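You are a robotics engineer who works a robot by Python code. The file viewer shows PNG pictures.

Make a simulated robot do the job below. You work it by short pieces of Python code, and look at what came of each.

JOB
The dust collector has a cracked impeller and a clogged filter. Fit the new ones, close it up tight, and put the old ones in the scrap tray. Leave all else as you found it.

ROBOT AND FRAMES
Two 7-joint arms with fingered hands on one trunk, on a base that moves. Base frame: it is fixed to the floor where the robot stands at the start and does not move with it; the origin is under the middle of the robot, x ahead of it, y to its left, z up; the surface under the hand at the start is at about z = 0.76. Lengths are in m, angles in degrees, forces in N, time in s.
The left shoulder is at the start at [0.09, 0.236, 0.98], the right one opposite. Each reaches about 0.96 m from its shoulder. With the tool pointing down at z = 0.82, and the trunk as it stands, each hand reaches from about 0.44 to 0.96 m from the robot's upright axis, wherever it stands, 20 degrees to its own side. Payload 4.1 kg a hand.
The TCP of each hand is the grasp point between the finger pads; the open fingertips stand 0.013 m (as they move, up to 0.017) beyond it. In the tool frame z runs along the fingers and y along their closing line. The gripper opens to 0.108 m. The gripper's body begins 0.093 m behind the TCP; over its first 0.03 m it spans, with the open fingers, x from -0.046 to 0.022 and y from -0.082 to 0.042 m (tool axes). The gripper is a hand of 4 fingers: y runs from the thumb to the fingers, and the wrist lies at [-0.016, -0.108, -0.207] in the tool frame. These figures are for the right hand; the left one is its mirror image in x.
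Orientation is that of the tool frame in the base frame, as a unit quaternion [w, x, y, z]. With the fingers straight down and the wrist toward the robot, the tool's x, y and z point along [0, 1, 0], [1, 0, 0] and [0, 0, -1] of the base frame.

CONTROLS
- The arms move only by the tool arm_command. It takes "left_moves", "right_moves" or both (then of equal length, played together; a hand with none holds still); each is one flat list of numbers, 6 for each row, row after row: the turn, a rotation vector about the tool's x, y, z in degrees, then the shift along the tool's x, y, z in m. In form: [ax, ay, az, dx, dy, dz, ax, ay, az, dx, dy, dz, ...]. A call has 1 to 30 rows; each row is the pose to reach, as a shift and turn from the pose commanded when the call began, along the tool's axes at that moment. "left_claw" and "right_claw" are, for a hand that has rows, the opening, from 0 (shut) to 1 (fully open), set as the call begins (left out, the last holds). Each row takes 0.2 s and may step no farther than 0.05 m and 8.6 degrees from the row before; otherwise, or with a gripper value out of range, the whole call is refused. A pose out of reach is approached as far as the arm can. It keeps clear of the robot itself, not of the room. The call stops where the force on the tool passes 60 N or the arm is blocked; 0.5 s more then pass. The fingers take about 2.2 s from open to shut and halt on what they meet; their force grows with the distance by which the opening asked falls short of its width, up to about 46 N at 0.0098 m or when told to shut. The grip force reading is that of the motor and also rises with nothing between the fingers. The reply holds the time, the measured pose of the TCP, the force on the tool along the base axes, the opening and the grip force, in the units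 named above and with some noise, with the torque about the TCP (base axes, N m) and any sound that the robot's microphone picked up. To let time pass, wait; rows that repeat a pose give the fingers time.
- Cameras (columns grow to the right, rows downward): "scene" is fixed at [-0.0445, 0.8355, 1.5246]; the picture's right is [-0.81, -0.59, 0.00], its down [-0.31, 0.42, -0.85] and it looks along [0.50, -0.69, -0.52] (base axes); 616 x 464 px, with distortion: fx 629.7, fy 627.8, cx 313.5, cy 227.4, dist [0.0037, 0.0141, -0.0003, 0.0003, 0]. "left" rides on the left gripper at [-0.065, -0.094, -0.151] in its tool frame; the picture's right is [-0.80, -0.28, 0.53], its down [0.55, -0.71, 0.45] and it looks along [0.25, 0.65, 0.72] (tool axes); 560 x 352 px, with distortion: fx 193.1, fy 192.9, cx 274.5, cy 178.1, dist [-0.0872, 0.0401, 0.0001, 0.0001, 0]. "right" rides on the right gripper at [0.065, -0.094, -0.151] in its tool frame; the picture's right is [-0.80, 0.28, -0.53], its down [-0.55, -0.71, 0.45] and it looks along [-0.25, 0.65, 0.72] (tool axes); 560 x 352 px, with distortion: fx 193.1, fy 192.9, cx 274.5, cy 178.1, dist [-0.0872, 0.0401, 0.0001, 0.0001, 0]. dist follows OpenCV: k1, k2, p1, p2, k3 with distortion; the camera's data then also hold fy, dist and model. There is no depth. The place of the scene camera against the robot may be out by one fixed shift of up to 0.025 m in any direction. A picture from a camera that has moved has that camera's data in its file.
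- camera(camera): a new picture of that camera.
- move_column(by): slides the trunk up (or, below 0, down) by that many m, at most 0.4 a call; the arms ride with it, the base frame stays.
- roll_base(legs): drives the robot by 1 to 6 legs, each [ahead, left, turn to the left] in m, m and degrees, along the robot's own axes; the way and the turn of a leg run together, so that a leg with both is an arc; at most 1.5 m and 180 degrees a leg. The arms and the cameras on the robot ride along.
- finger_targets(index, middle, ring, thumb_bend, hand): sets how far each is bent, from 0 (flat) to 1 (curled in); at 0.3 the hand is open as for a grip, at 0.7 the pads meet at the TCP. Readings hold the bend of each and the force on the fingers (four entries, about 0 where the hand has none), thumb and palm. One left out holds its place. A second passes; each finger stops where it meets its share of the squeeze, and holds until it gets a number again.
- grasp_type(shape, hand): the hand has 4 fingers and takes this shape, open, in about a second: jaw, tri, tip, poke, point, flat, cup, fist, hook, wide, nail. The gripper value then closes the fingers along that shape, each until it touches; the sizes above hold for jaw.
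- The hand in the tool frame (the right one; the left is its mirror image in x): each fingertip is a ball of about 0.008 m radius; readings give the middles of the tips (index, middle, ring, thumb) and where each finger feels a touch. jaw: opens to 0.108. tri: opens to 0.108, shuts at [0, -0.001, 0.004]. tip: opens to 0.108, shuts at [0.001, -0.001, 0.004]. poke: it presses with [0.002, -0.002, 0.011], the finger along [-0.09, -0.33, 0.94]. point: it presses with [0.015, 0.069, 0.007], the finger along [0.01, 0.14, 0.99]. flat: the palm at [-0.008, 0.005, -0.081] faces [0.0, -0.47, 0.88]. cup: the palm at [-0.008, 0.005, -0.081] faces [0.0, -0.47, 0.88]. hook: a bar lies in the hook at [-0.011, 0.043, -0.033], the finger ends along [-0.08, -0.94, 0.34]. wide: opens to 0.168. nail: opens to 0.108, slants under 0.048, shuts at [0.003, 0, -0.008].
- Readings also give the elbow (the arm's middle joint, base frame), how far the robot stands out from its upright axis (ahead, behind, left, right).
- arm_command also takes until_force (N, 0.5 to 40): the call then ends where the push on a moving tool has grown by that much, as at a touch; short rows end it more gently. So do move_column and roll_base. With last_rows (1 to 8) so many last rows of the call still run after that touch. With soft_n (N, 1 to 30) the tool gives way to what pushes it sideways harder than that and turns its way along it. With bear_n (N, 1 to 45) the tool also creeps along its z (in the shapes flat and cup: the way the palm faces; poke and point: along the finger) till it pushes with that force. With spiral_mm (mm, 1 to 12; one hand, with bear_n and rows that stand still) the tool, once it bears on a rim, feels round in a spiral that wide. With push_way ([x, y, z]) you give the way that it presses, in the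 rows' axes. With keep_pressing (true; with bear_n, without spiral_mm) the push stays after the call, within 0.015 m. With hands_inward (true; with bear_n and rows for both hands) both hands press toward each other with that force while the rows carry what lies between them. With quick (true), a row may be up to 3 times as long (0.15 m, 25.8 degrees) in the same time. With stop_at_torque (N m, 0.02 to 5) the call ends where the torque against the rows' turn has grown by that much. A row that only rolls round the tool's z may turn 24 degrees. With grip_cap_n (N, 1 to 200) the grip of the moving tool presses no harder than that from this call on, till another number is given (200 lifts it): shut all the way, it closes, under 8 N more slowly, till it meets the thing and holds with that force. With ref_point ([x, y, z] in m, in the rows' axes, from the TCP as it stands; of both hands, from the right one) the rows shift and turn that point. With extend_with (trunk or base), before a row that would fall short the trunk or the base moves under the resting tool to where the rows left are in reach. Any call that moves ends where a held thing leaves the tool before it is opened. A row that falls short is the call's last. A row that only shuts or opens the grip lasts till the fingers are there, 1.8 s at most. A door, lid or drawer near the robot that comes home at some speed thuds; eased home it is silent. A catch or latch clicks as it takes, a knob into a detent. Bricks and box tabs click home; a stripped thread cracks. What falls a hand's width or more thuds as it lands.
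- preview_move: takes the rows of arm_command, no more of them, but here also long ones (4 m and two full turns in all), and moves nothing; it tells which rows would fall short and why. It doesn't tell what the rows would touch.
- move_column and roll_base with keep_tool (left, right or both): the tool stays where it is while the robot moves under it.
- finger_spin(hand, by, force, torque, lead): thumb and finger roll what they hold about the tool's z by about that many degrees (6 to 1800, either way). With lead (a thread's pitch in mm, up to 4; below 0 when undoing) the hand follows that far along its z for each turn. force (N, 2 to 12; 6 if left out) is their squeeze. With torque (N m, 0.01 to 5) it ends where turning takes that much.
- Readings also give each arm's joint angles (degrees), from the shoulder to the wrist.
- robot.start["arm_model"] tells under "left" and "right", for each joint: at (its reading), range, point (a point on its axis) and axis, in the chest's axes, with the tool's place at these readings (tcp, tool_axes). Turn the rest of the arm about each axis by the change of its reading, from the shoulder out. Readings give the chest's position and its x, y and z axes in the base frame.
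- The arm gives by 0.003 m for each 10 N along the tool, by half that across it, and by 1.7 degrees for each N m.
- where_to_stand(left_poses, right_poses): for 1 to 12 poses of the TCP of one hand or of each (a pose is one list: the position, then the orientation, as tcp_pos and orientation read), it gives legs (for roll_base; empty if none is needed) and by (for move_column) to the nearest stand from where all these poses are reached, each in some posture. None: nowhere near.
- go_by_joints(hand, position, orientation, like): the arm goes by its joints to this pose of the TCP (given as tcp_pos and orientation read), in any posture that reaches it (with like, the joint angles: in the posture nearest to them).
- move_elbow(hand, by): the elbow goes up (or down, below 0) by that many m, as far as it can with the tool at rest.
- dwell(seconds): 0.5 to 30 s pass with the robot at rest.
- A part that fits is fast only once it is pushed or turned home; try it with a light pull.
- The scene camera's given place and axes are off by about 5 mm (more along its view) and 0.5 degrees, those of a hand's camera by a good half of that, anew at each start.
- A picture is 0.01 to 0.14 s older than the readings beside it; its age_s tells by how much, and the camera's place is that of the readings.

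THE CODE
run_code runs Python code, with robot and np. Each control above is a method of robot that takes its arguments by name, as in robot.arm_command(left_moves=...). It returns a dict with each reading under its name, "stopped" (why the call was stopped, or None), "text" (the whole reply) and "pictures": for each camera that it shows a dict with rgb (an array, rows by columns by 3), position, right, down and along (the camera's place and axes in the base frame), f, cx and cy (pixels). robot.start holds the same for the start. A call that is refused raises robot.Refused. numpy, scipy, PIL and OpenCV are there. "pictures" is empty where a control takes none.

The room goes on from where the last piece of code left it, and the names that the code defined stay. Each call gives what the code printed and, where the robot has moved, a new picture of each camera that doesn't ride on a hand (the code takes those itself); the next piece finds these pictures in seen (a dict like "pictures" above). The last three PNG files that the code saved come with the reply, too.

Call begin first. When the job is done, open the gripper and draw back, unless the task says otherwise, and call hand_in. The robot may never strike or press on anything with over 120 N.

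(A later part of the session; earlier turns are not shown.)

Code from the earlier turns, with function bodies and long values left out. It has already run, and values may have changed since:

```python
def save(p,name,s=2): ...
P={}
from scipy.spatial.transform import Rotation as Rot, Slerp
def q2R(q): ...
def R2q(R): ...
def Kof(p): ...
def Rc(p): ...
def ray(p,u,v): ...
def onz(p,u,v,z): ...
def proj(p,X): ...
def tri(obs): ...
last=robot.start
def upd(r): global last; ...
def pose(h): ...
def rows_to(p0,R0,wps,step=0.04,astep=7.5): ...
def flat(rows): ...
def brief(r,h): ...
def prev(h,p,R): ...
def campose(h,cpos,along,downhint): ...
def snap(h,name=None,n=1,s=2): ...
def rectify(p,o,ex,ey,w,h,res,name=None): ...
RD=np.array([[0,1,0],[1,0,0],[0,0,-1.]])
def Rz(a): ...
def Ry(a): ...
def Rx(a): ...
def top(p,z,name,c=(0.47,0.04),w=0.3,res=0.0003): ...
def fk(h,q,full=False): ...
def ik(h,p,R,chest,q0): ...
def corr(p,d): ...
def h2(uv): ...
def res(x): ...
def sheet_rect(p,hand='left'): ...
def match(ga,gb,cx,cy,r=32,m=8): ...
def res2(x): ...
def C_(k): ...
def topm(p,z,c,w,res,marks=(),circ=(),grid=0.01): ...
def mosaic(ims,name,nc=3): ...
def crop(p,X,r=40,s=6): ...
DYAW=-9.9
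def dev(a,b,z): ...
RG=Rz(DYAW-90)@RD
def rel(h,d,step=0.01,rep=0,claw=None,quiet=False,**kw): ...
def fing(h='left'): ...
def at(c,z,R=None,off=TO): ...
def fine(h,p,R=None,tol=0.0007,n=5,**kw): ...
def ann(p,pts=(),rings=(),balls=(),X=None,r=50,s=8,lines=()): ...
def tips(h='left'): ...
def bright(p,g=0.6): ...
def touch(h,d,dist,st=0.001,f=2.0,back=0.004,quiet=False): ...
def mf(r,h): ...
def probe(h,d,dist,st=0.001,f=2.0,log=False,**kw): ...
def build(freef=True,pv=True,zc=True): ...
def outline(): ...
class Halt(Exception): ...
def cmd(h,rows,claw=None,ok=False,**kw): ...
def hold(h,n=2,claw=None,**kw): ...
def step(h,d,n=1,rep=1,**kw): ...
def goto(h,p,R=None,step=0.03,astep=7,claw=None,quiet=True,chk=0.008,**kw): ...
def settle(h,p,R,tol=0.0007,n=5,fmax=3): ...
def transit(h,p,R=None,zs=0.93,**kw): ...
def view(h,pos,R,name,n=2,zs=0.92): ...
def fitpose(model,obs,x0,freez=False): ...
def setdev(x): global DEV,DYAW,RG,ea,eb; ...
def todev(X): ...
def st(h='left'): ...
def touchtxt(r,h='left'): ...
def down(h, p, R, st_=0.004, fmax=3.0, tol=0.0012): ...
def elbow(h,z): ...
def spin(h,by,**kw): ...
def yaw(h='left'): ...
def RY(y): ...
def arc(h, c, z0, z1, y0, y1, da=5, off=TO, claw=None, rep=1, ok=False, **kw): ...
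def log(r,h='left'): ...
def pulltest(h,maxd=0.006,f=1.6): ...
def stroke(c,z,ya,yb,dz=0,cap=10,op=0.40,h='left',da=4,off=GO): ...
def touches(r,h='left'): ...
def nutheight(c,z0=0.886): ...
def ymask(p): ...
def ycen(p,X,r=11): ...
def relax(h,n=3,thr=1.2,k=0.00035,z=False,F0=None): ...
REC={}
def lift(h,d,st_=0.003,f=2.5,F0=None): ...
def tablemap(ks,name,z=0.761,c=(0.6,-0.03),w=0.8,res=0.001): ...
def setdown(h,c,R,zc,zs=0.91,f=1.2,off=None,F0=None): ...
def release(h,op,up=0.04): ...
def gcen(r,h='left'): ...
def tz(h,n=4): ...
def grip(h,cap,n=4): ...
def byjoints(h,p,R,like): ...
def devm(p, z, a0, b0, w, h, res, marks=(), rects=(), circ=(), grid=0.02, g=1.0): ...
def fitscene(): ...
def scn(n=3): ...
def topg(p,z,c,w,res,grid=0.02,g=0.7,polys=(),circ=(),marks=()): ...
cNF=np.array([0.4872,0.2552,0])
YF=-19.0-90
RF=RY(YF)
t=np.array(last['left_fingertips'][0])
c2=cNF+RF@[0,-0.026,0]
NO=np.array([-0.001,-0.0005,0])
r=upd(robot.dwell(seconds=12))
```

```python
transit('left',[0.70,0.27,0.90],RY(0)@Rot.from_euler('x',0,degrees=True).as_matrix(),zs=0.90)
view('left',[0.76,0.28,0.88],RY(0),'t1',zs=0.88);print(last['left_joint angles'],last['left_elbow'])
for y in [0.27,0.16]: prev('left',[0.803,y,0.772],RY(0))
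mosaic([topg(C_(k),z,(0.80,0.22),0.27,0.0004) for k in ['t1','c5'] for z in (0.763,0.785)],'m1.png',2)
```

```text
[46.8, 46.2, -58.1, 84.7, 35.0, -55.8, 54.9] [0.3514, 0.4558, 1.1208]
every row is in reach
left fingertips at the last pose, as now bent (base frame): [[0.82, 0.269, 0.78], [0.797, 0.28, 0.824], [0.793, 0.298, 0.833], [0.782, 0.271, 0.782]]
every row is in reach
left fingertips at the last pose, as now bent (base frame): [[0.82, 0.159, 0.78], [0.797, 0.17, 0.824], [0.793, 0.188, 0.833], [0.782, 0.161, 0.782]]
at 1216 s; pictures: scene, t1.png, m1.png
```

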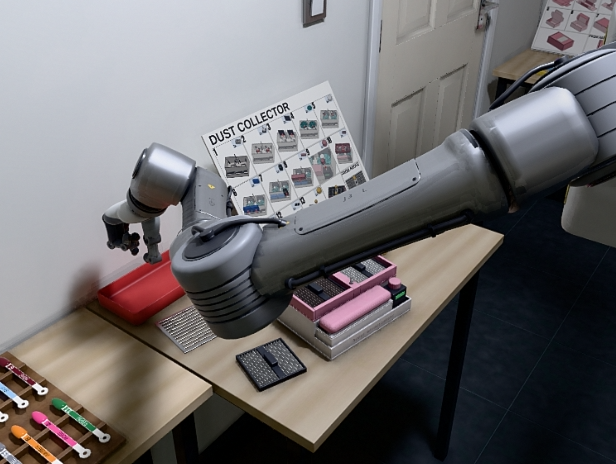

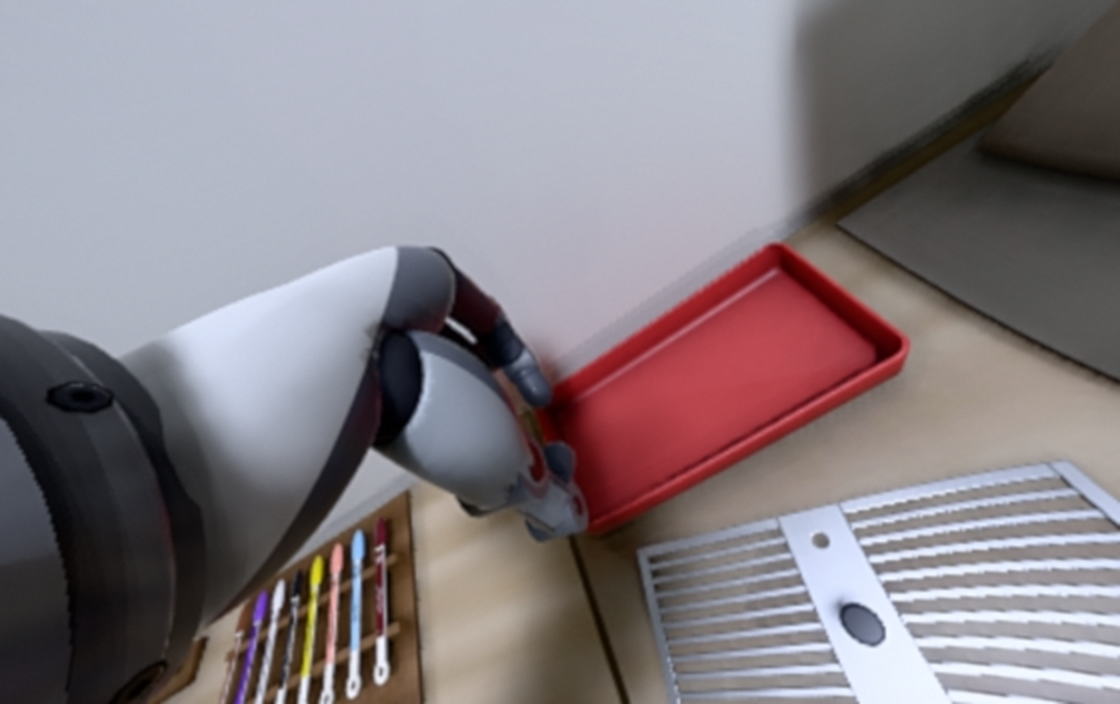

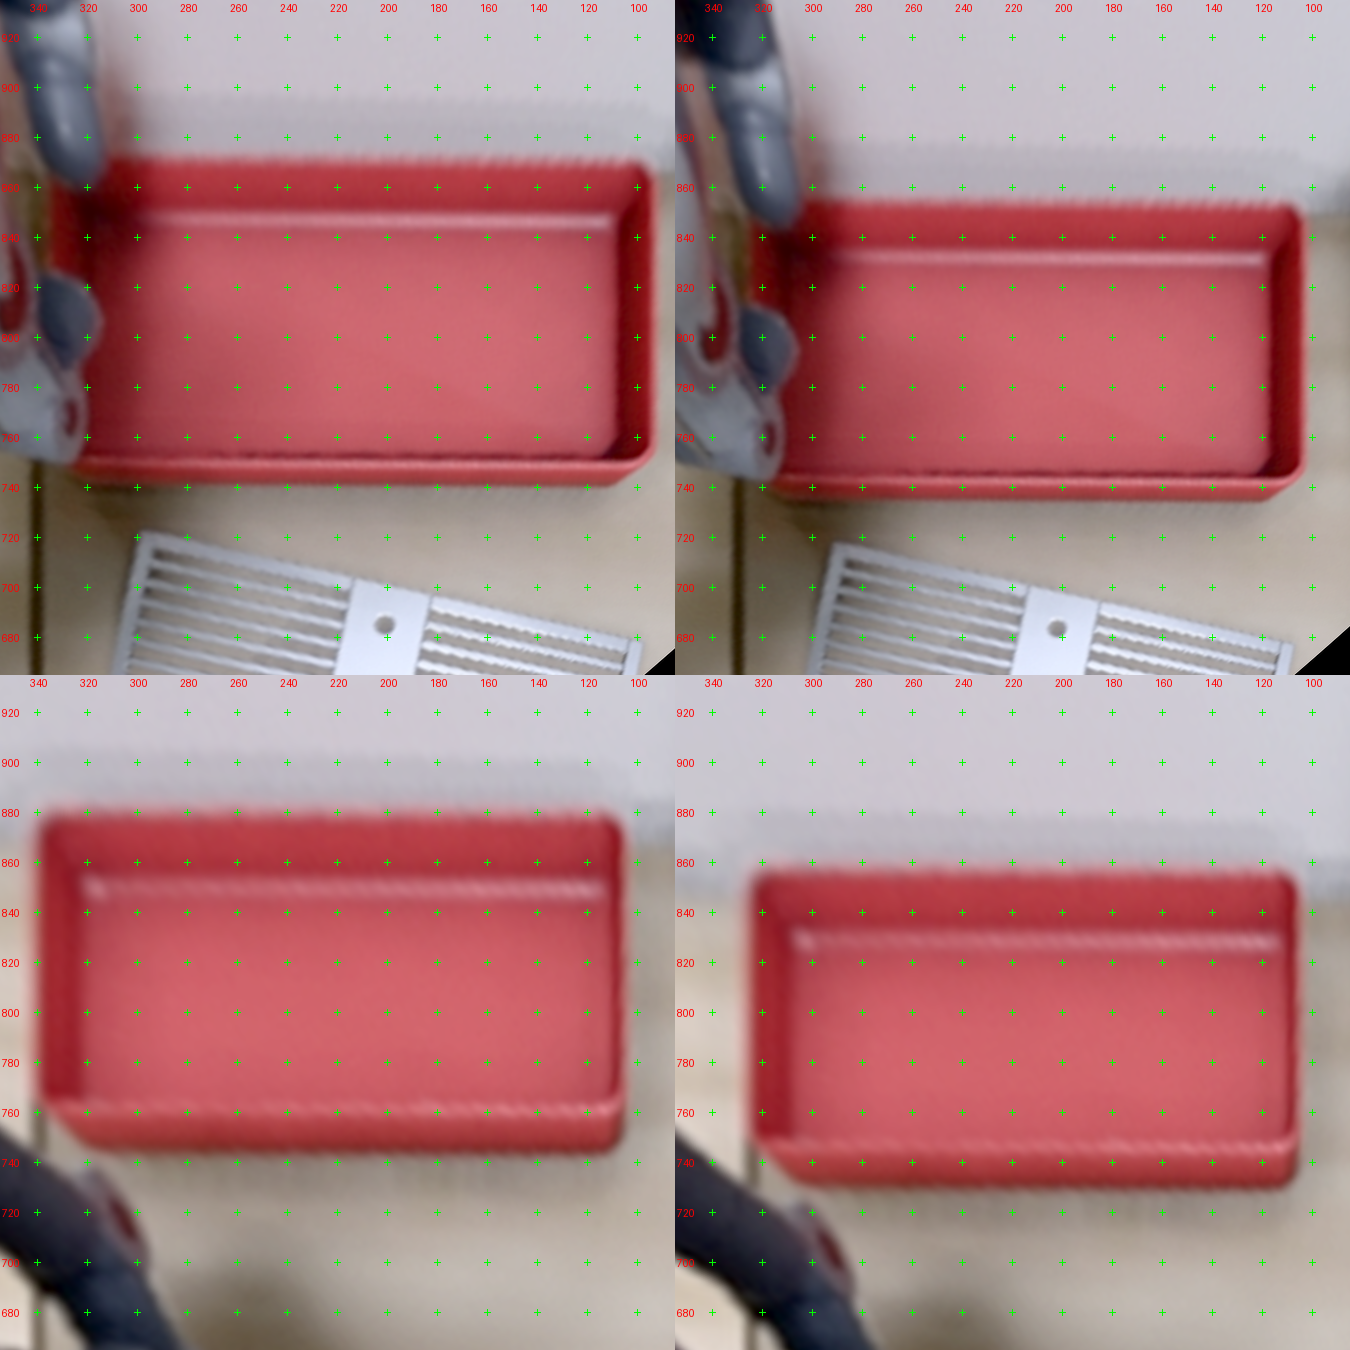

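```python
setdev([0.4819,0.0673,-12.73])
cOF=dev(0,0.0527,0);print(cOF)
hold('left',1,0.165)
transit('left',at(cOF,0.90,RG,NO),RG,zs=0.90);elbow('left',1.22)
fine('left',at(cOF,0.858,RG,NO),RG)
p=snap('left','o0',n=2)
down('left',at(cOF,0.8365,RG,NO),RG,st_=0.002,fmax=1.5)
st();touchtxt(last)
probe('left',[0,0,-1],0.008,f=1.5);st();touchtxt(last)
p=snap('left','o1',n=2)
mosaic([crop(bright(P['o1']),pose('left')[0],70,5),crop(bright(scn()),pose('left')[0],50,7)],'m1.png',2)
```

```text
[0.4935 0.1187 0.    ]
elbow [0.3513, 0.5018, 1.1995] [55.8, 57.8, -72.7, 119.5, 92.1, -49.5, -39.8]
left at [0.4947 0.1194 0.8576] err mm [ 0.3  1.4 -0.4] F [-0.3, 0.1, 0.6] elbow [0.3494, 0.4945, 1.1778]
left tcp [0.4948 0.1178 0.8368] mid(tool) [-1.8 -0.  -8. ] mid(base) [0.493  0.1182 0.8447] w 0.0181 ff [0.0, 0.0, 0.0, 0.0, 0.0, 0.1] F [0.3, -0.2, 0.2] T [-0.01, -0.01, 0.01] t 1232.9
probe [0.4945 0.1166 0.8348] F [-0.9  0.2  3.2] T [-0.05, 0.04, -0.05] ff [3.7, 0.1, 0.0, 0.0, 0.2, 0.0] None
left tcp [0.4945 0.1166 0.8348] mid(tool) [-1.6 -0.3 -8.6] mid(base) [0.4929 0.1172 0.8434] w 0.0183 ff [3.7, 0.1, 0.0, 0.0, 0.2, 0.0] F [-1.4, 0.4, 3.6] T [-0.05, 0.04, -0.05] t 1238.3
left_touch: [[-0.0054, 0.0127, 0.0011], -, -, -]
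at 1238 s; pictures: scene, o0.png, o1.png, m1.png
```

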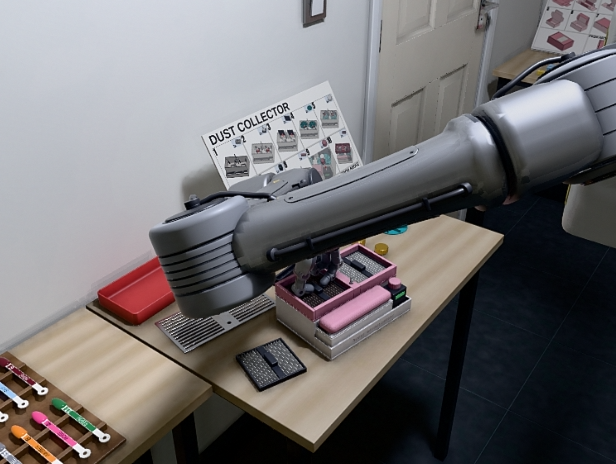

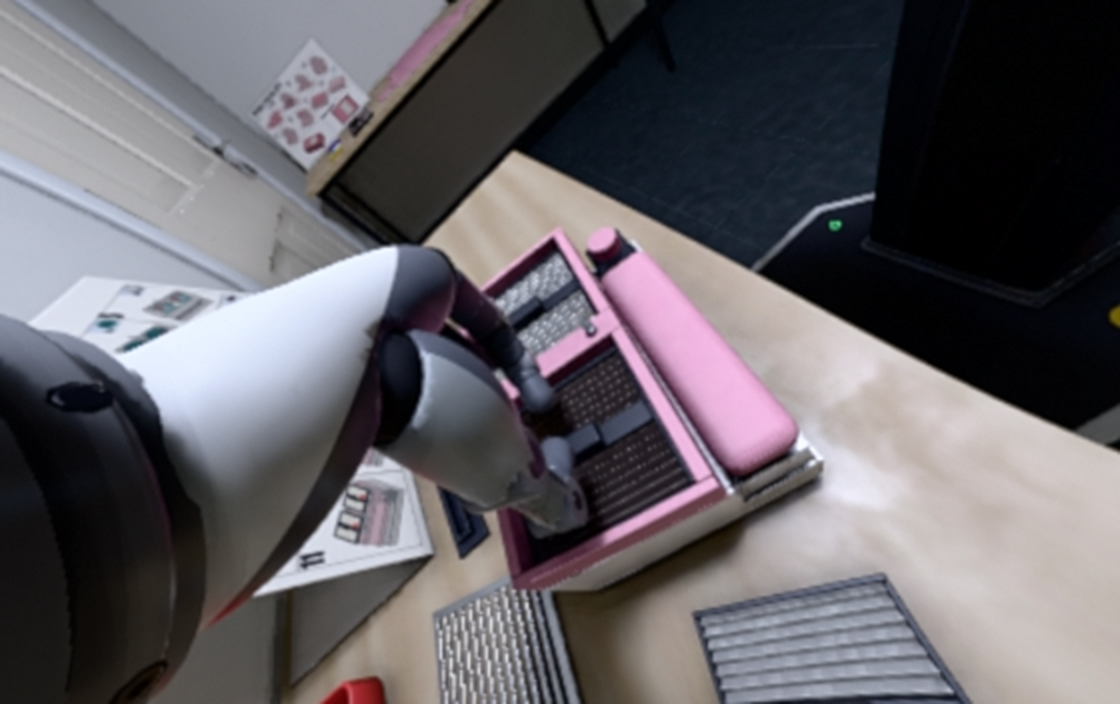

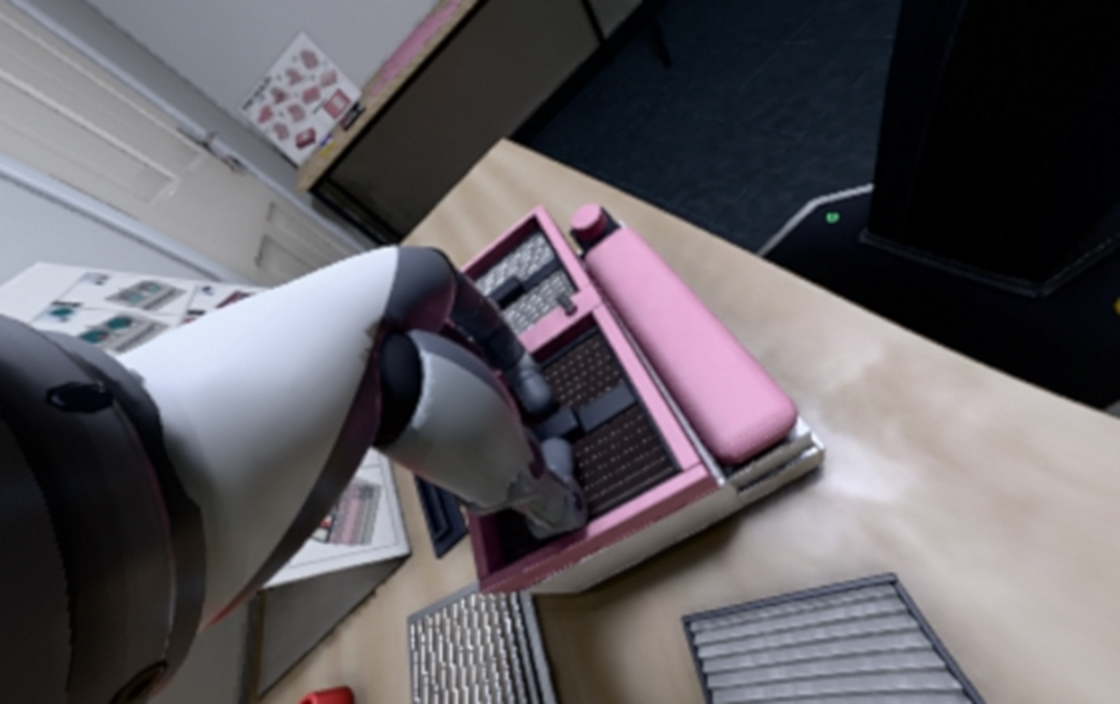

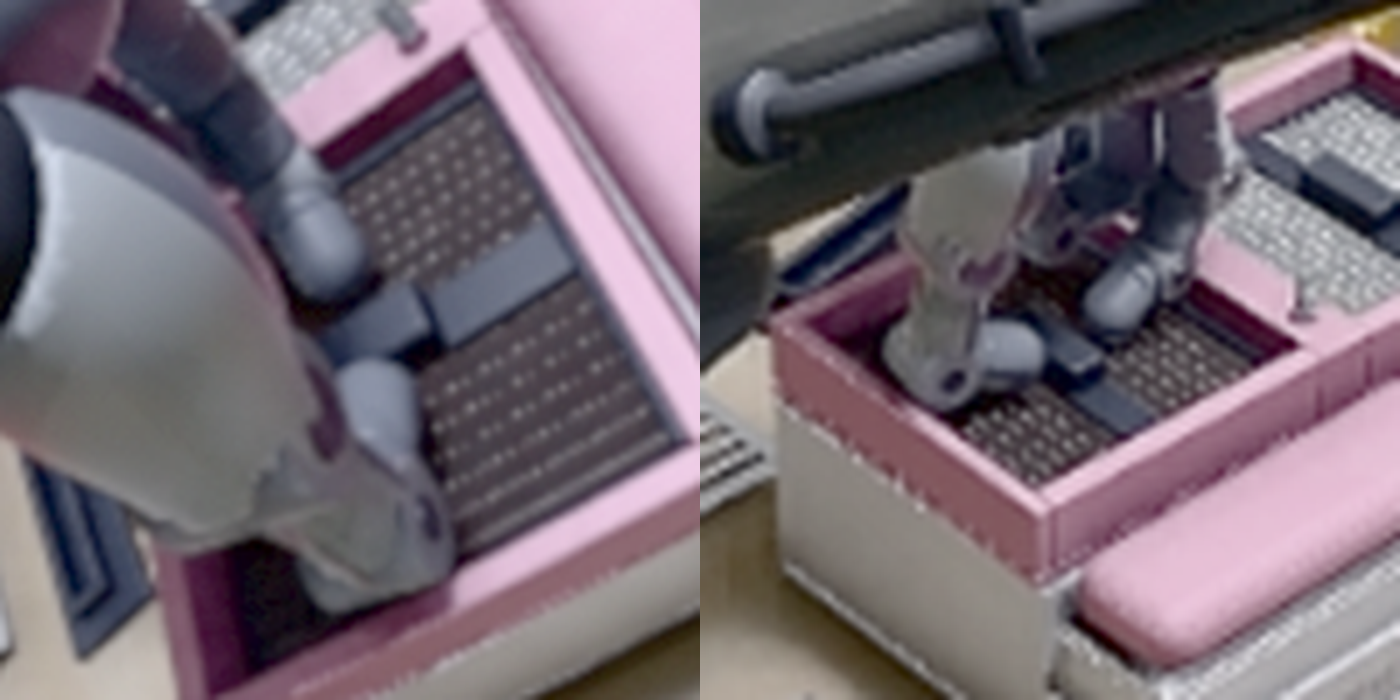

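```python
r=hold('left',10,0.0,grip_cap_n=6,bear_n=3);log(r);touchtxt(r);st()
r=hold('left',6,0.0,grip_cap_n=10);log(r);touchtxt(r)
REC['oldf_seated']=dict(pose=pose('left'),tips=last['left_fingertips'],touch=last['left_touch'],img=snap('left','o2',n=2))
for i in range(4):
    r=step('left',[0,0,0.0015],1,3,ok=True);log(r);touchtxt(r)
print(lift('left',0.024,0.003,f=2.5));log(last);touchtxt(last)
p=snap('left','o3',n=2)
mosaic([crop(bright(P['o3']),pose('left')[0],70,5),crop(bright(scn()),pose('left')[0],50,7)],'m1.png',2)
```

```text
yaw -102.7 mid [0.4945 0.1205 0.8433] mid_t [-1.3 -3.5 -8.8] w 0.0091 ff 7.6 6.0 F [0.1 0.1 3.1] Tz -0.02
left_touch: [[-0.0044, 0.0043, -0.0049], -, -, [-0.0008, -0.0086, -0.0091]]
left tcp [0.495  0.1168 0.8345] mid(tool) [-1.3 -3.5 -8.8] mid(base) [0.4945 0.1205 0.8433] w 0.0091 ff [7.6, 0.0, 0.0, 0.1, 6.0, 0.1] F [0.3, -0.1, 3.7] T [-0.04, 0.04, -0.02] t 1240.8
yaw -102.7 mid [0.4942 0.1207 0.8432] mid_t [-1.3 -3.5 -8.8] w 0.0084 ff 11.5 8.9 F [ 0.3 -0.2  2.3] Tz 0.02
left_touch: [[-0.0038, 0.0019, -0.0066], -, -, [-0.0015, -0.0095, -0.0091]]
yaw -102.7 mid [0.4945 0.1216 0.8435] mid_t [-1.3 -3.5 -8.8] w 0.0081 ff 9.1 8.3 F [ 0.  -0.1  0. ] Tz 0.02
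left_touch: [[-0.0022, 0.0031, -0.0086], -, -, [-0.0012, -0.0094, -0.0079]]
yaw -102.7 mid [0.4945 0.1203 0.8441] mid_t [-1.3 -3.5 -8.8] w 0.0081 ff 8.9 8.4 F [ 0.2  0.2 -0.4] Tz -0.04
left_touch: [[-0.0032, 0.0035, -0.0079], -, -, [-0.0013, -0.0094, -0.0077]]
yaw -102.7 mid [0.4948 0.1212 0.8456] mid_t [-1.3 -3.5 -8.8] w 0.0081 ff 8.8 8.3 F [-0.4 -0.1 -0.4] Tz 0.0
left_touch: [[-0.0023, 0.0027, -0.0075], -, -, [-0.001, -0.0089, -0.0077]]
yaw -102.7 mid [0.4945 0.1224 0.8472] mid_t [-1.3 -3.5 -8.8] w 0.0081 ff 8.9 8.2 F [-0.  -0.5 -0.4] Tz -0.03
left_touch: [[-0.0027, 0.0035, -0.0079], -, -, [-0.0009, -0.0096, -0.0079]]
True
yaw -102.7 mid [0.4953 0.1202 0.8694] mid_t [-2.2 -3.4 -8.6] w 0.0079 ff 8.9 8.9 F [-0.2 -0.  -0.3] Tz 0.01
left_touch: [[-0.0037, 0.0037, -0.0085], -, -, [-0.0013, -0.0094, -0.0087]]
at 1256 s; pictures: scene, o2.png, o3.png, m1.png
```

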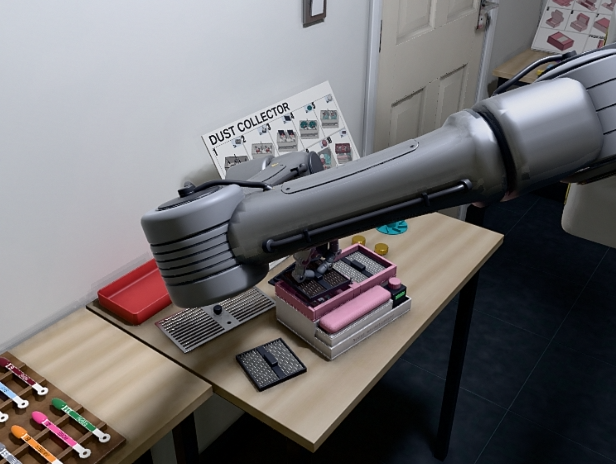

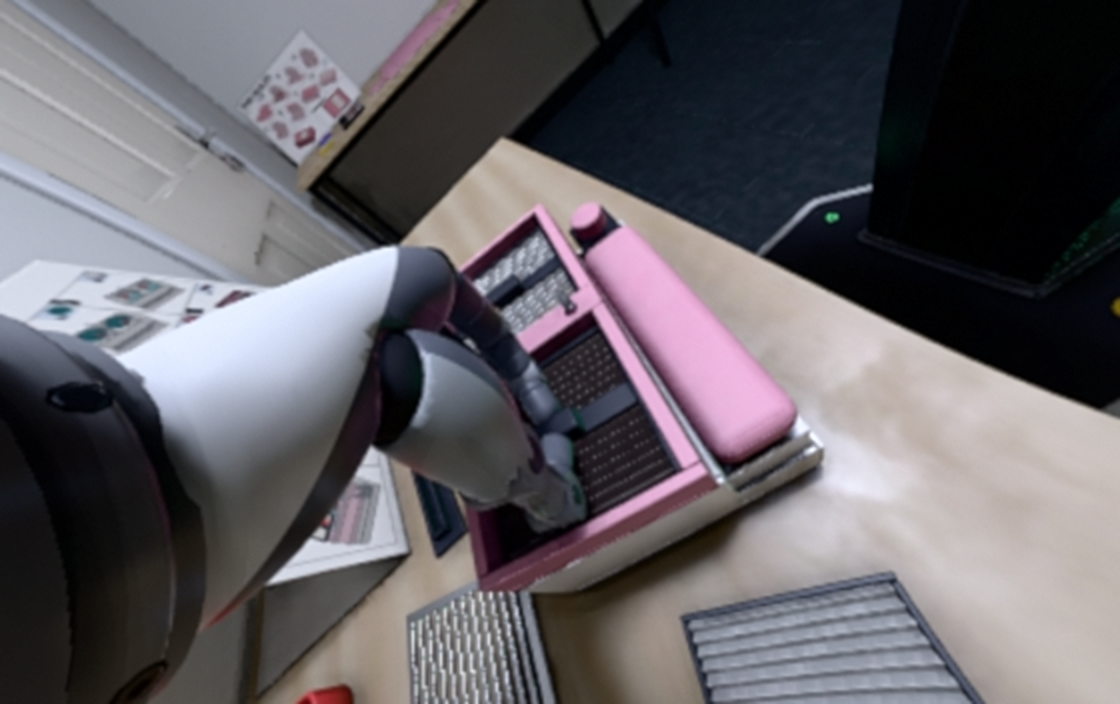

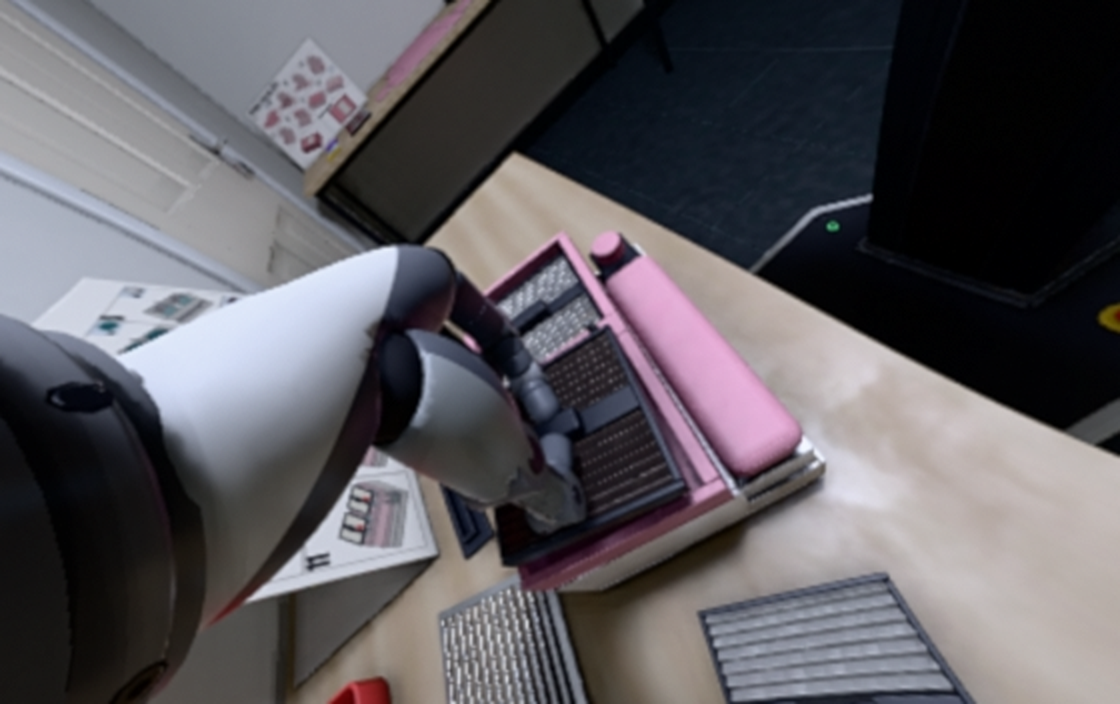

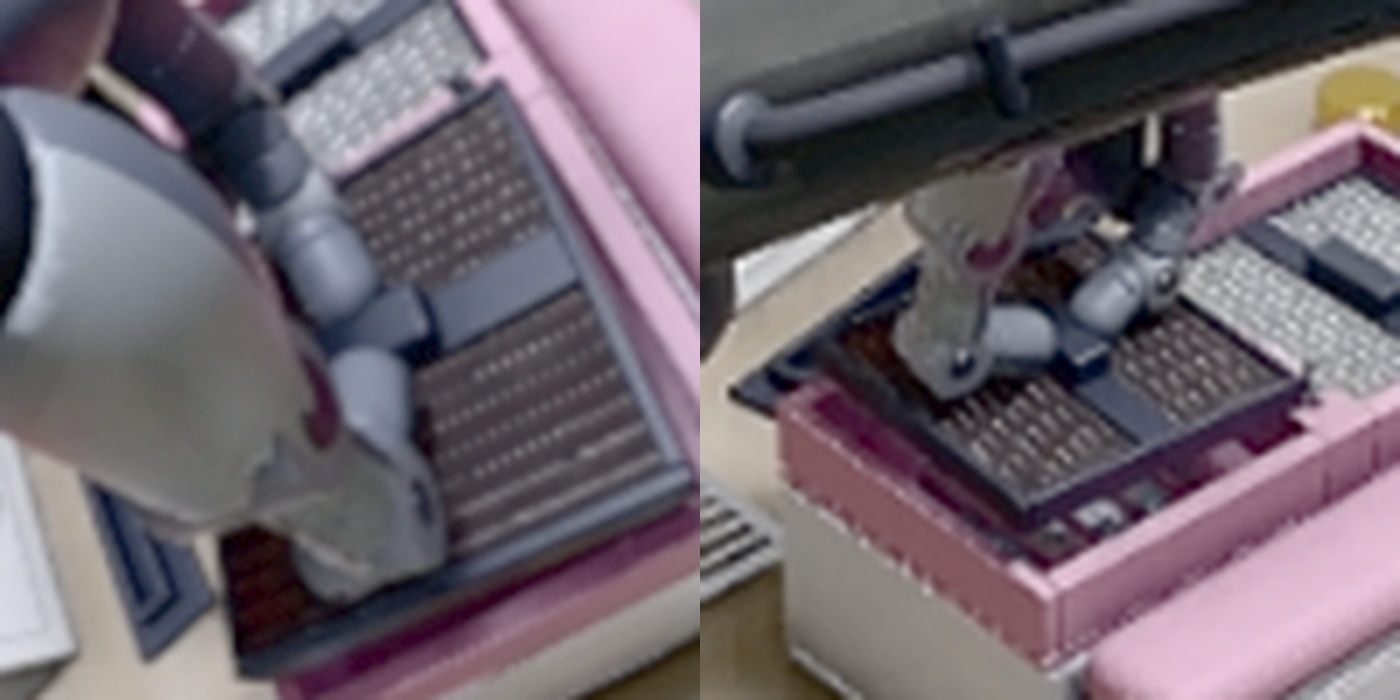

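```python
FO=np.array([-0.002,-0.003,0])
goto('left',pose('left')[0]+[0,0,0.03],step=0.01)
goto('left',[0.60,0.24,0.90],RY(-80),step=0.015,astep=4)
goto('left',[0.70,0.265,0.86],RY(0),step=0.015,astep=4);log(last)
cS1=np.array([0.7945,0.264,0])
goto('left',at(cS1,0.83,RY(0),FO),RY(0),step=0.015)
fine('left',at(cS1,0.808,RY(0),FO),RY(0),step=0.01)
p=snap('left','t2',n=2)
print(down('left',at(cS1,0.778,RY(0),FO),RY(0),st_=0.003,fmax=1.3));st()
p=snap('left','t3',n=2)
```

```text
yaw -0.1 mid [0.6989 0.2595 0.8681] mid_t [-2.2 -3.4 -8.6] w 0.0077 ff 8.8 8.7 F [-0.2 -0.  -0.3] Tz -0.02
left at [0.7984 0.267  0.8079] err mm [ 0.9  1.  -0.1] F [0.1, -0.4, -0.6] elbow [0.375, 0.4033, 1.0974]
True
left tcp [0.7982 0.2654 0.7778] mid(tool) [-2.2 -3.4 -8.6] mid(base) [0.7949 0.2633 0.7864] w 0.0076 ff [8.8, 0.0, 0.1, 0.0, 8.8, 0.1] F [-0.3, -0.4, -0.2] T [0.02, -0.03, 0.01] t 1283.7
at 1284 s; pictures: scene, t2.png, t3.png
```

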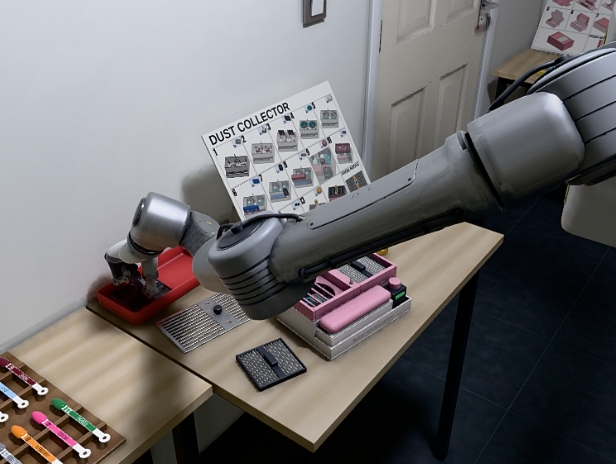

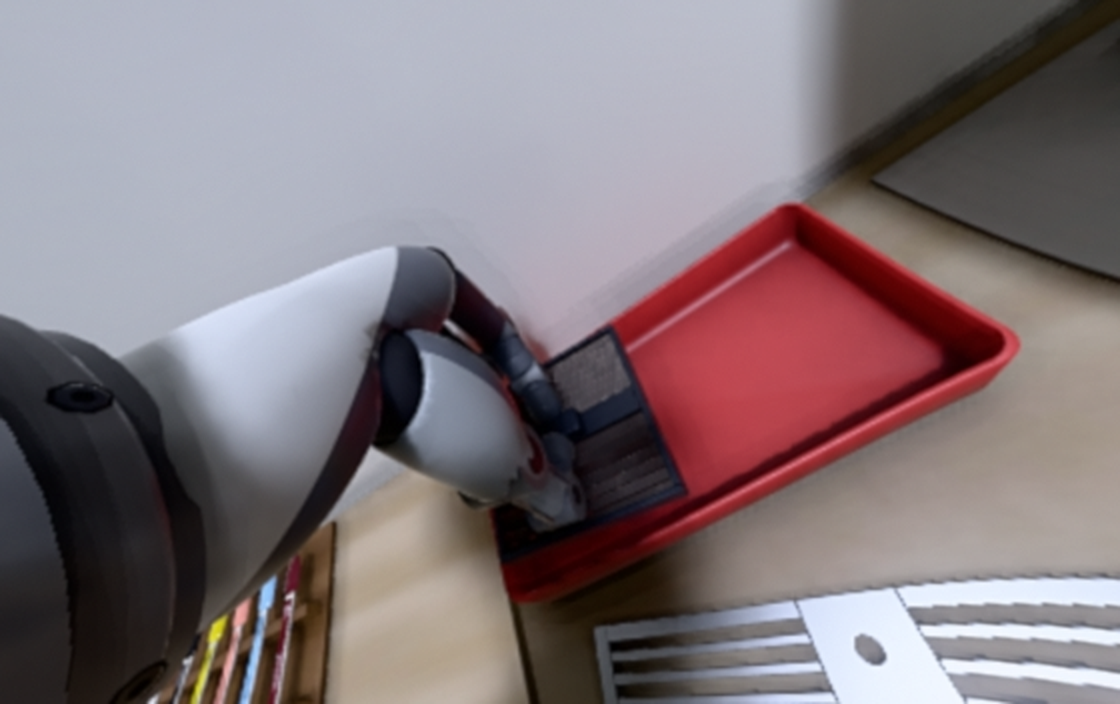

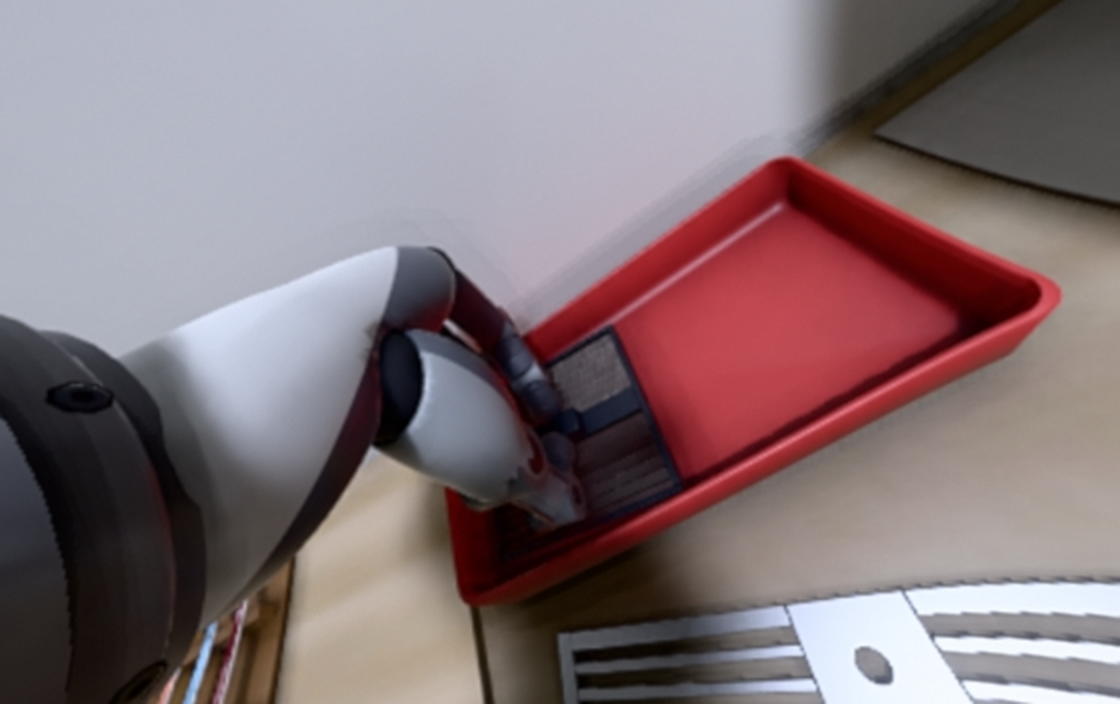

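```python
probe('left',[0,0,-1],0.010,f=1.2)
release('left',0.17,up=0.06)
goto('left',[0.70,0.25,0.90],RY(-10))
upd(robot.grasp_type(shape='tip',hand='left'));hold('left',1,0.1)
view('left',[0.555,0.125,0.885],Rz(-40)@Ry(10)@RD,'h4',zs=0.90)
view('left',[0.545,0.06,0.90],Rz(-100)@Ry(10)@RD,'h5',zs=0.90);elbow('left',1.25)
mosaic([devm(C_(k),0.824,0,0.05,0.13,0.13,0.00018,g=0.6) for k in ['h4','h5']],'m1.png',2)
```

```text
probe [0.7976 0.2644 0.7744] F [0.4 0.7 2.6] T [-0.04, -0.02, 0.0] ff [10.4, 0.0, 0.1, 0.1, 9.6, 0.0] None
elbow [0.4274, 0.4162, 1.2554] [74.6, 46.5, -89.6, 110.0, 90.2, -45.8, -26.0]
at 1309 s; pictures: scene, h4.png, h5.png, m1.png
```

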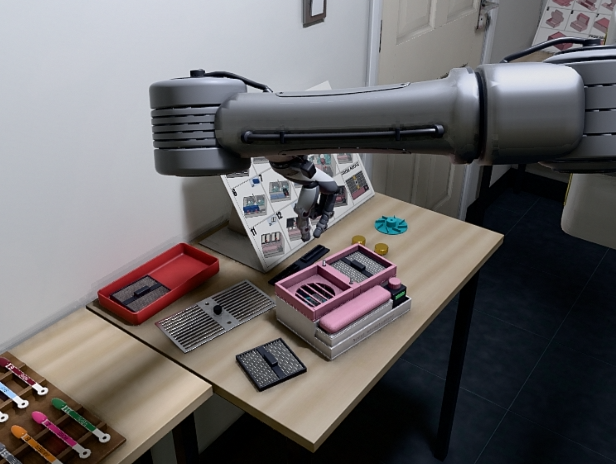

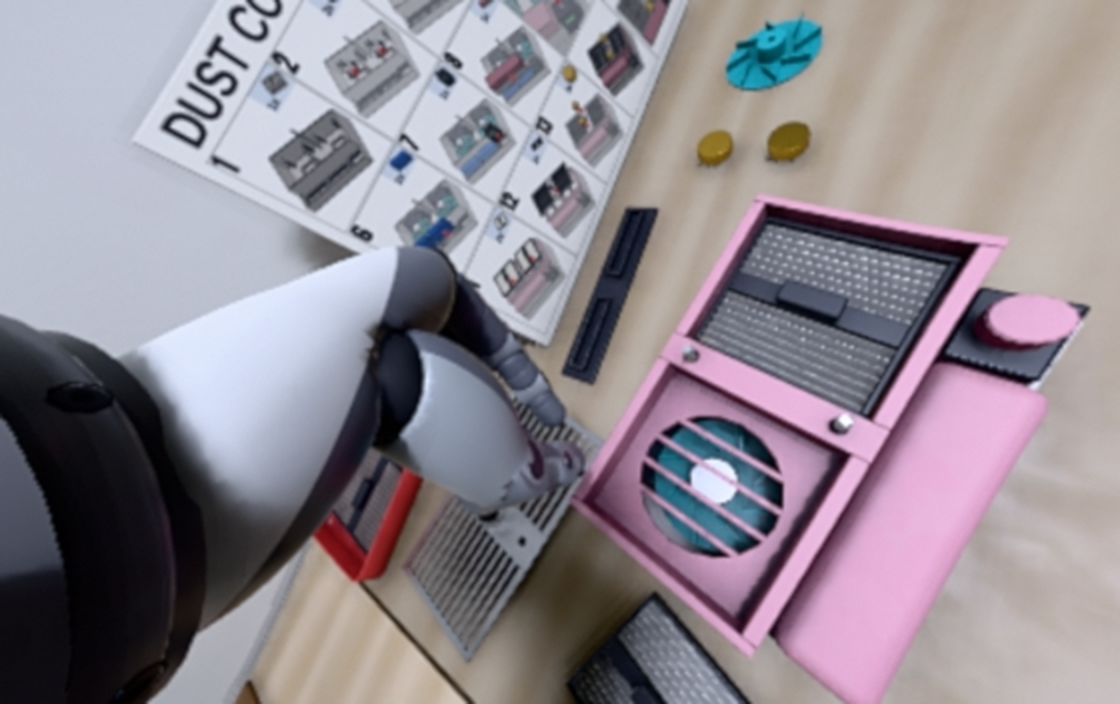

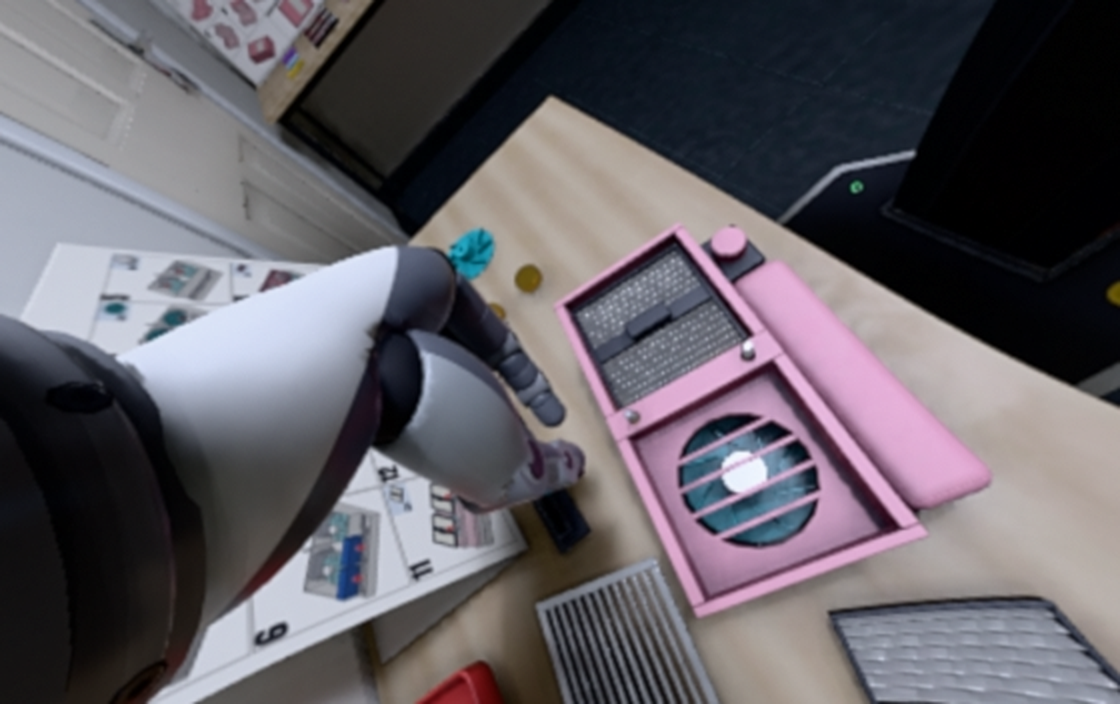

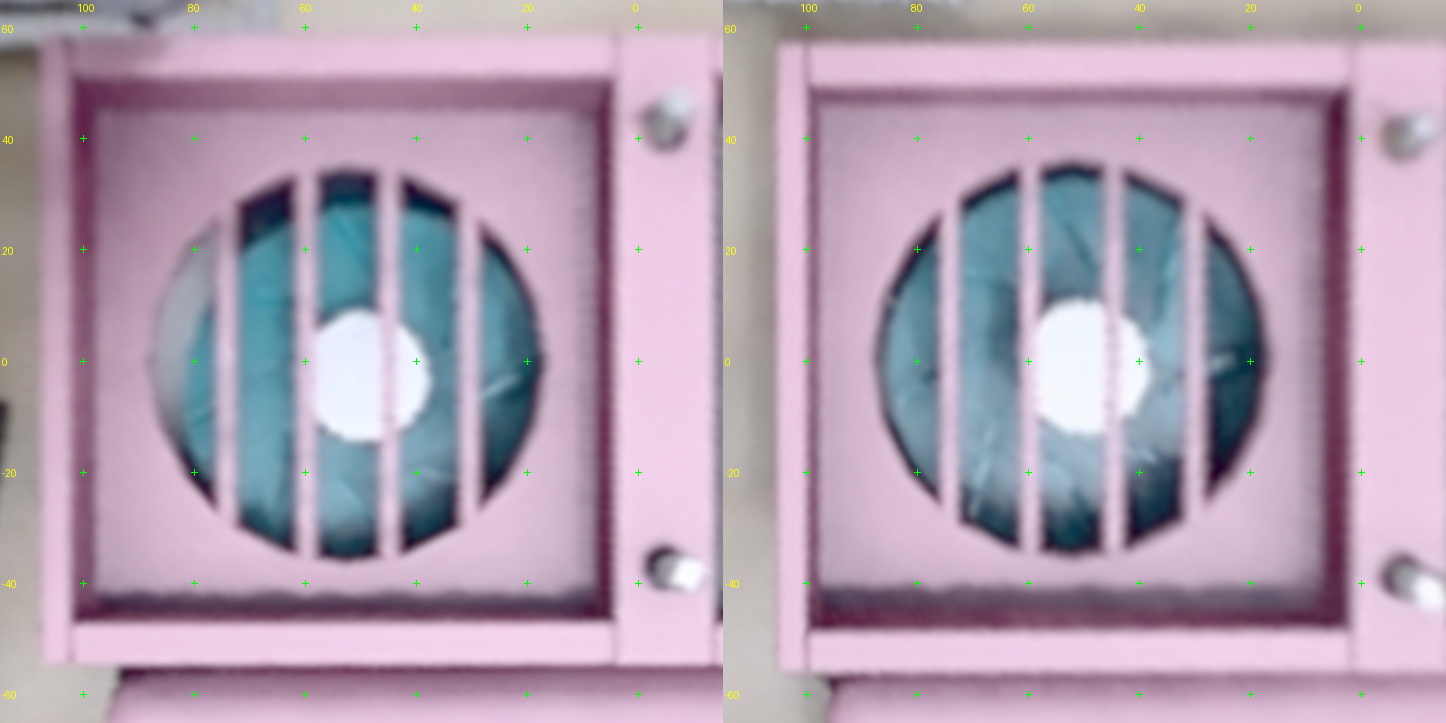

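```python
SREF2=None
transit('left',[0.56,0.27,0.97],Rz(-70)@RD,zs=0.97);elbow('left',1.27)
SREF2=scn(4)
r=upd(robot.grasp_type(shape='wide',hand='right'));print(r['right_fingertips'],r['right_grip_width'])
for c in [0.75,0.6]:
    r=hold('right',3,c);print(c,r['right_fingertips'],r['right_grip_width'])
RTr=RY(DYAW)
print(last['right_joint angles'])
prev('right',[0.48,-0.2,1.0],RTr);prev('right',dev(0,0,0.835),RTr)
q0=np.array(last['right_joint angles']);ch=np.array(last['chest position'])
for pt in [dev(0,0,0.835),dev(0,0,0.90),[0.42,-0.24,0.775]]:
    for qq in [q0,[45,45,60,125,-20,80,-60]]:
        q,e,m=ik('right',np.array(pt),RTr,ch,np.array(qq,float));print(q.round(0),round(e,1),round(m),fk('right',q,True)[2][3]+ch)
```

```text
elbow [0.2702, 0.5742, 1.2737] [53.5, 77.3, -65.5, 117.9, 96.5, -42.6, -25.5]
[[0.0087, 0.0913, -0.0194], [-0.0107, 0.0901, -0.0175], [-0.0286, 0.0886, -0.0185], [-0.0093, -0.0902, -0.0149]] 0.1649
0.75 [[0.0074, 0.07, -0.001], [-0.0106, 0.0703, -0.0016], [-0.028, 0.0702, -0.0047], [-0.0073, -0.0707, -0.003]] 0.1251
0.6 [[0.008, 0.0572, 0.0036], [-0.0098, 0.0575, 0.0037], [-0.0273, 0.0579, 0.0003], [-0.0064, -0.0584, 0.003]] 0.1005
[59.5, 104.9, -22.8, 103.2, -79.1, 85.7, -156.0]
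every row is in reach
right fingertips at the last pose, as now bent (base frame): [[0.537, -0.205, 0.995], [0.534, -0.223, 0.995], [0.53, -0.239, 0.999], [0.421, -0.194, 0.997]]
every row is in reach
right fingertips at the last pose, as now bent (base frame): [[0.539, 0.062, 0.83], [0.535, 0.045, 0.83], [0.531, 0.028, 0.834], [0.423, 0.073, 0.832]]
[  90.    8. -109.   95. -130.   77.  -47.] 0.0 31 [ 0.4651 -0.1525  1.2671]
[  64.   16.  -83.   99. -152.   97.  -71.] 0.0 12 [ 0.4341 -0.2431  1.1264]
[  85.   16.  -95.  102. -132.   89.  -56.] 0.0 26 [ 0.4717 -0.2046  1.2588]
[  73.   17.  -82.  104. -142.   99.  -68.] 0.0 16 [ 0.4575 -0.2384  1.1854]
[  83.   33. -139.  123. -164.   73.  -23.] 0.0 0 [ 0.4594 -0.3354  1.2654]
[  72.   47. -121.  123. -164.   75.  -45.] 3.6 0 [ 0.4135 -0.4314  1.2342]
at 1318 s; pictures: scene
```

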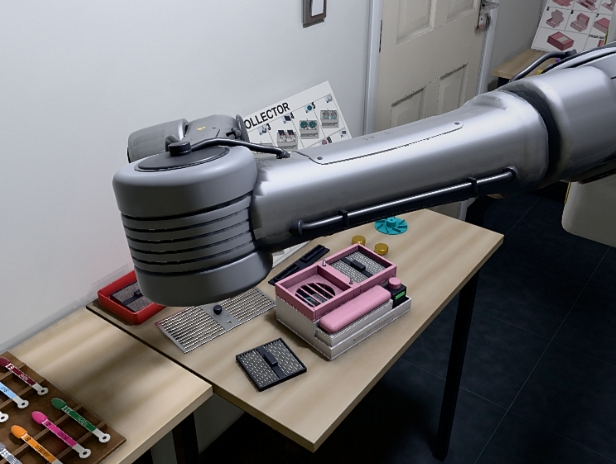

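```python
for pt in [dev(0,0,0.835),dev(0,0,0.90),[0.42,-0.24,0.775],[0.50,-0.33,1.15]]:
    q,e,m=ik('right',np.array(pt),RTr,ch,np.array([65,35,-90,125,25,-85,100.]));print(q.round(0),round(e,1),round(m),fk('right',q,True)[2][3]+ch)
goto('right',[0.50,-0.36,1.15],RTr);print(last['right_joint angles'])
byjoints('right',[0.50,-0.33,1.12],RTr,[65,60,-70,135,35,-90,100])
prev('right',dev(0,0,0.835),RTr);prev('right',[0.42,-0.24,0.775],RTr)
```

```text
[  65.   16. -102.  110.   27.  -97.  131.] 0.0 18 [ 0.4349 -0.2484  1.1283]
[  66.   18.  -93.  117.   30. -105.  126.] 0.0 10 [ 0.4384 -0.2579  1.137 ]
[ 28.  59. -89. 126.  -8. -78. 110.] 0.0 18 [ 0.2236 -0.5378  1.0937]
[  31.   59.   -9.  144.   54. -115.   67.] 6.2 0 [ 0.2559 -0.5475  1.1419]
[46.4, 95.8, -32.1, 125.3, -107.1, 75.2, -119.0]
right pos [ 0.5003 -0.3296  1.1194] q [-0.001, 0.781, 0.625, 0.001] F [0.6, 0.3, -1.2] T [-0.05, 0.02, 0.03] w 0.1005 gf 0.1 stop None t 1325.0
[-37.4, 130.0, 24.5, 142.8, 50.0, -50.4, 104.6] [0.1765, -0.5379, 1.4929]
right hand would fall short: row 2, 3, 4, 5 (row 2: joint 1, 2, 4 at its end (1 is at the shoulder); short by 0.07 m and 0.0 degrees; another posture of the arm reaches the last pose; with extend_with the robot looks for a place from which the rows are in reach)
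right fingertips at the last pose, as now bent (base frame): [[0.54, 0.061, 0.83], [0.536, 0.044, 0.831], [0.533, 0.027, 0.835], [0.424, 0.072, 0.831]]
right hand would fall short: row 2, 3, 4 (row 2: joint 1, 2 at its end (1 is at the shoulder); short by 0.032 m and 0.0 degrees; another posture of the arm reaches the last pose; with extend_with the robot looks for a place from which the rows are in reach)
right fingertips at the last pose, as now bent (base frame): [[0.478, -0.246, 0.771], [0.474, -0.264, 0.771], [0.47, -0.28, 0.775], [0.362, -0.235, 0.772]]
at 1325 s; pictures: scene
```

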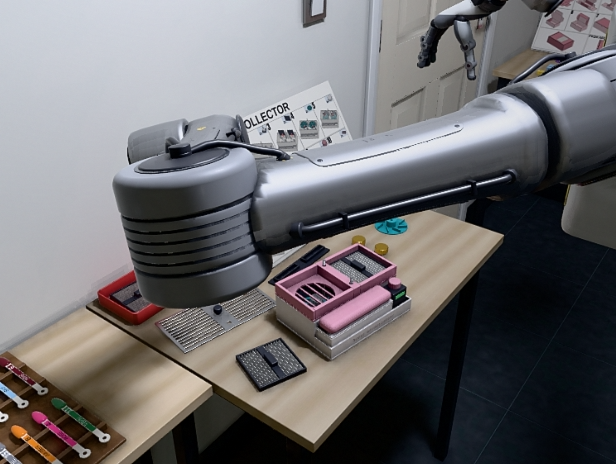

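```python
q,e,m=ik('right',np.array([0.62,-0.33,1.12]),RY(10),ch,np.array([60,60,-50,120,40,-90,60.]));print(q.round(0),round(e,1),round(m),fk('right',q,True)[2][3]+ch)
goto('right',[0.60,-0.35,1.14],RY(10))
byjoints('right',[0.62,-0.33,1.12],RY(10),q)
prev('right',[0.5,-0.15,0.95],RTr);prev('right',dev(0,0,0.835),RTr);prev('right',[0.42,-0.24,0.775],RTr)
```

```text
[ 48.  78. -42. 124.  62. -69.  49.] 0.0 20 [ 0.255  -0.5806  1.2722]
right pos [ 0.6205 -0.3287  1.1201] q [-0.001, 0.642, 0.767, -0.002] F [0.2, -0.1, 0.2] T [-0.03, 0.02, 0.01] w 0.1005 gf 0.1 stop None t 1329.7
[47.6, 77.8, -40.7, 124.4, 62.4, -69.8, 49.0] [0.251, -0.5806, 1.2682]
every row is in reach
right fingertips at the last pose, as now bent (base frame): [[0.559, -0.156, 0.946], [0.555, -0.173, 0.946], [0.551, -0.19, 0.95], [0.443, -0.145, 0.946]]
every row is in reach
right fingertips at the last pose, as now bent (base frame): [[0.542, 0.062, 0.831], [0.538, 0.044, 0.831], [0.534, 0.028, 0.835], [0.425, 0.073, 0.832]]
every row is in reach
right fingertips at the last pose, as now bent (base frame): [[0.479, -0.245, 0.77], [0.475, -0.263, 0.77], [0.472, -0.279, 0.774], [0.363, -0.234, 0.771]]
at 1330 s; pictures: scene
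```

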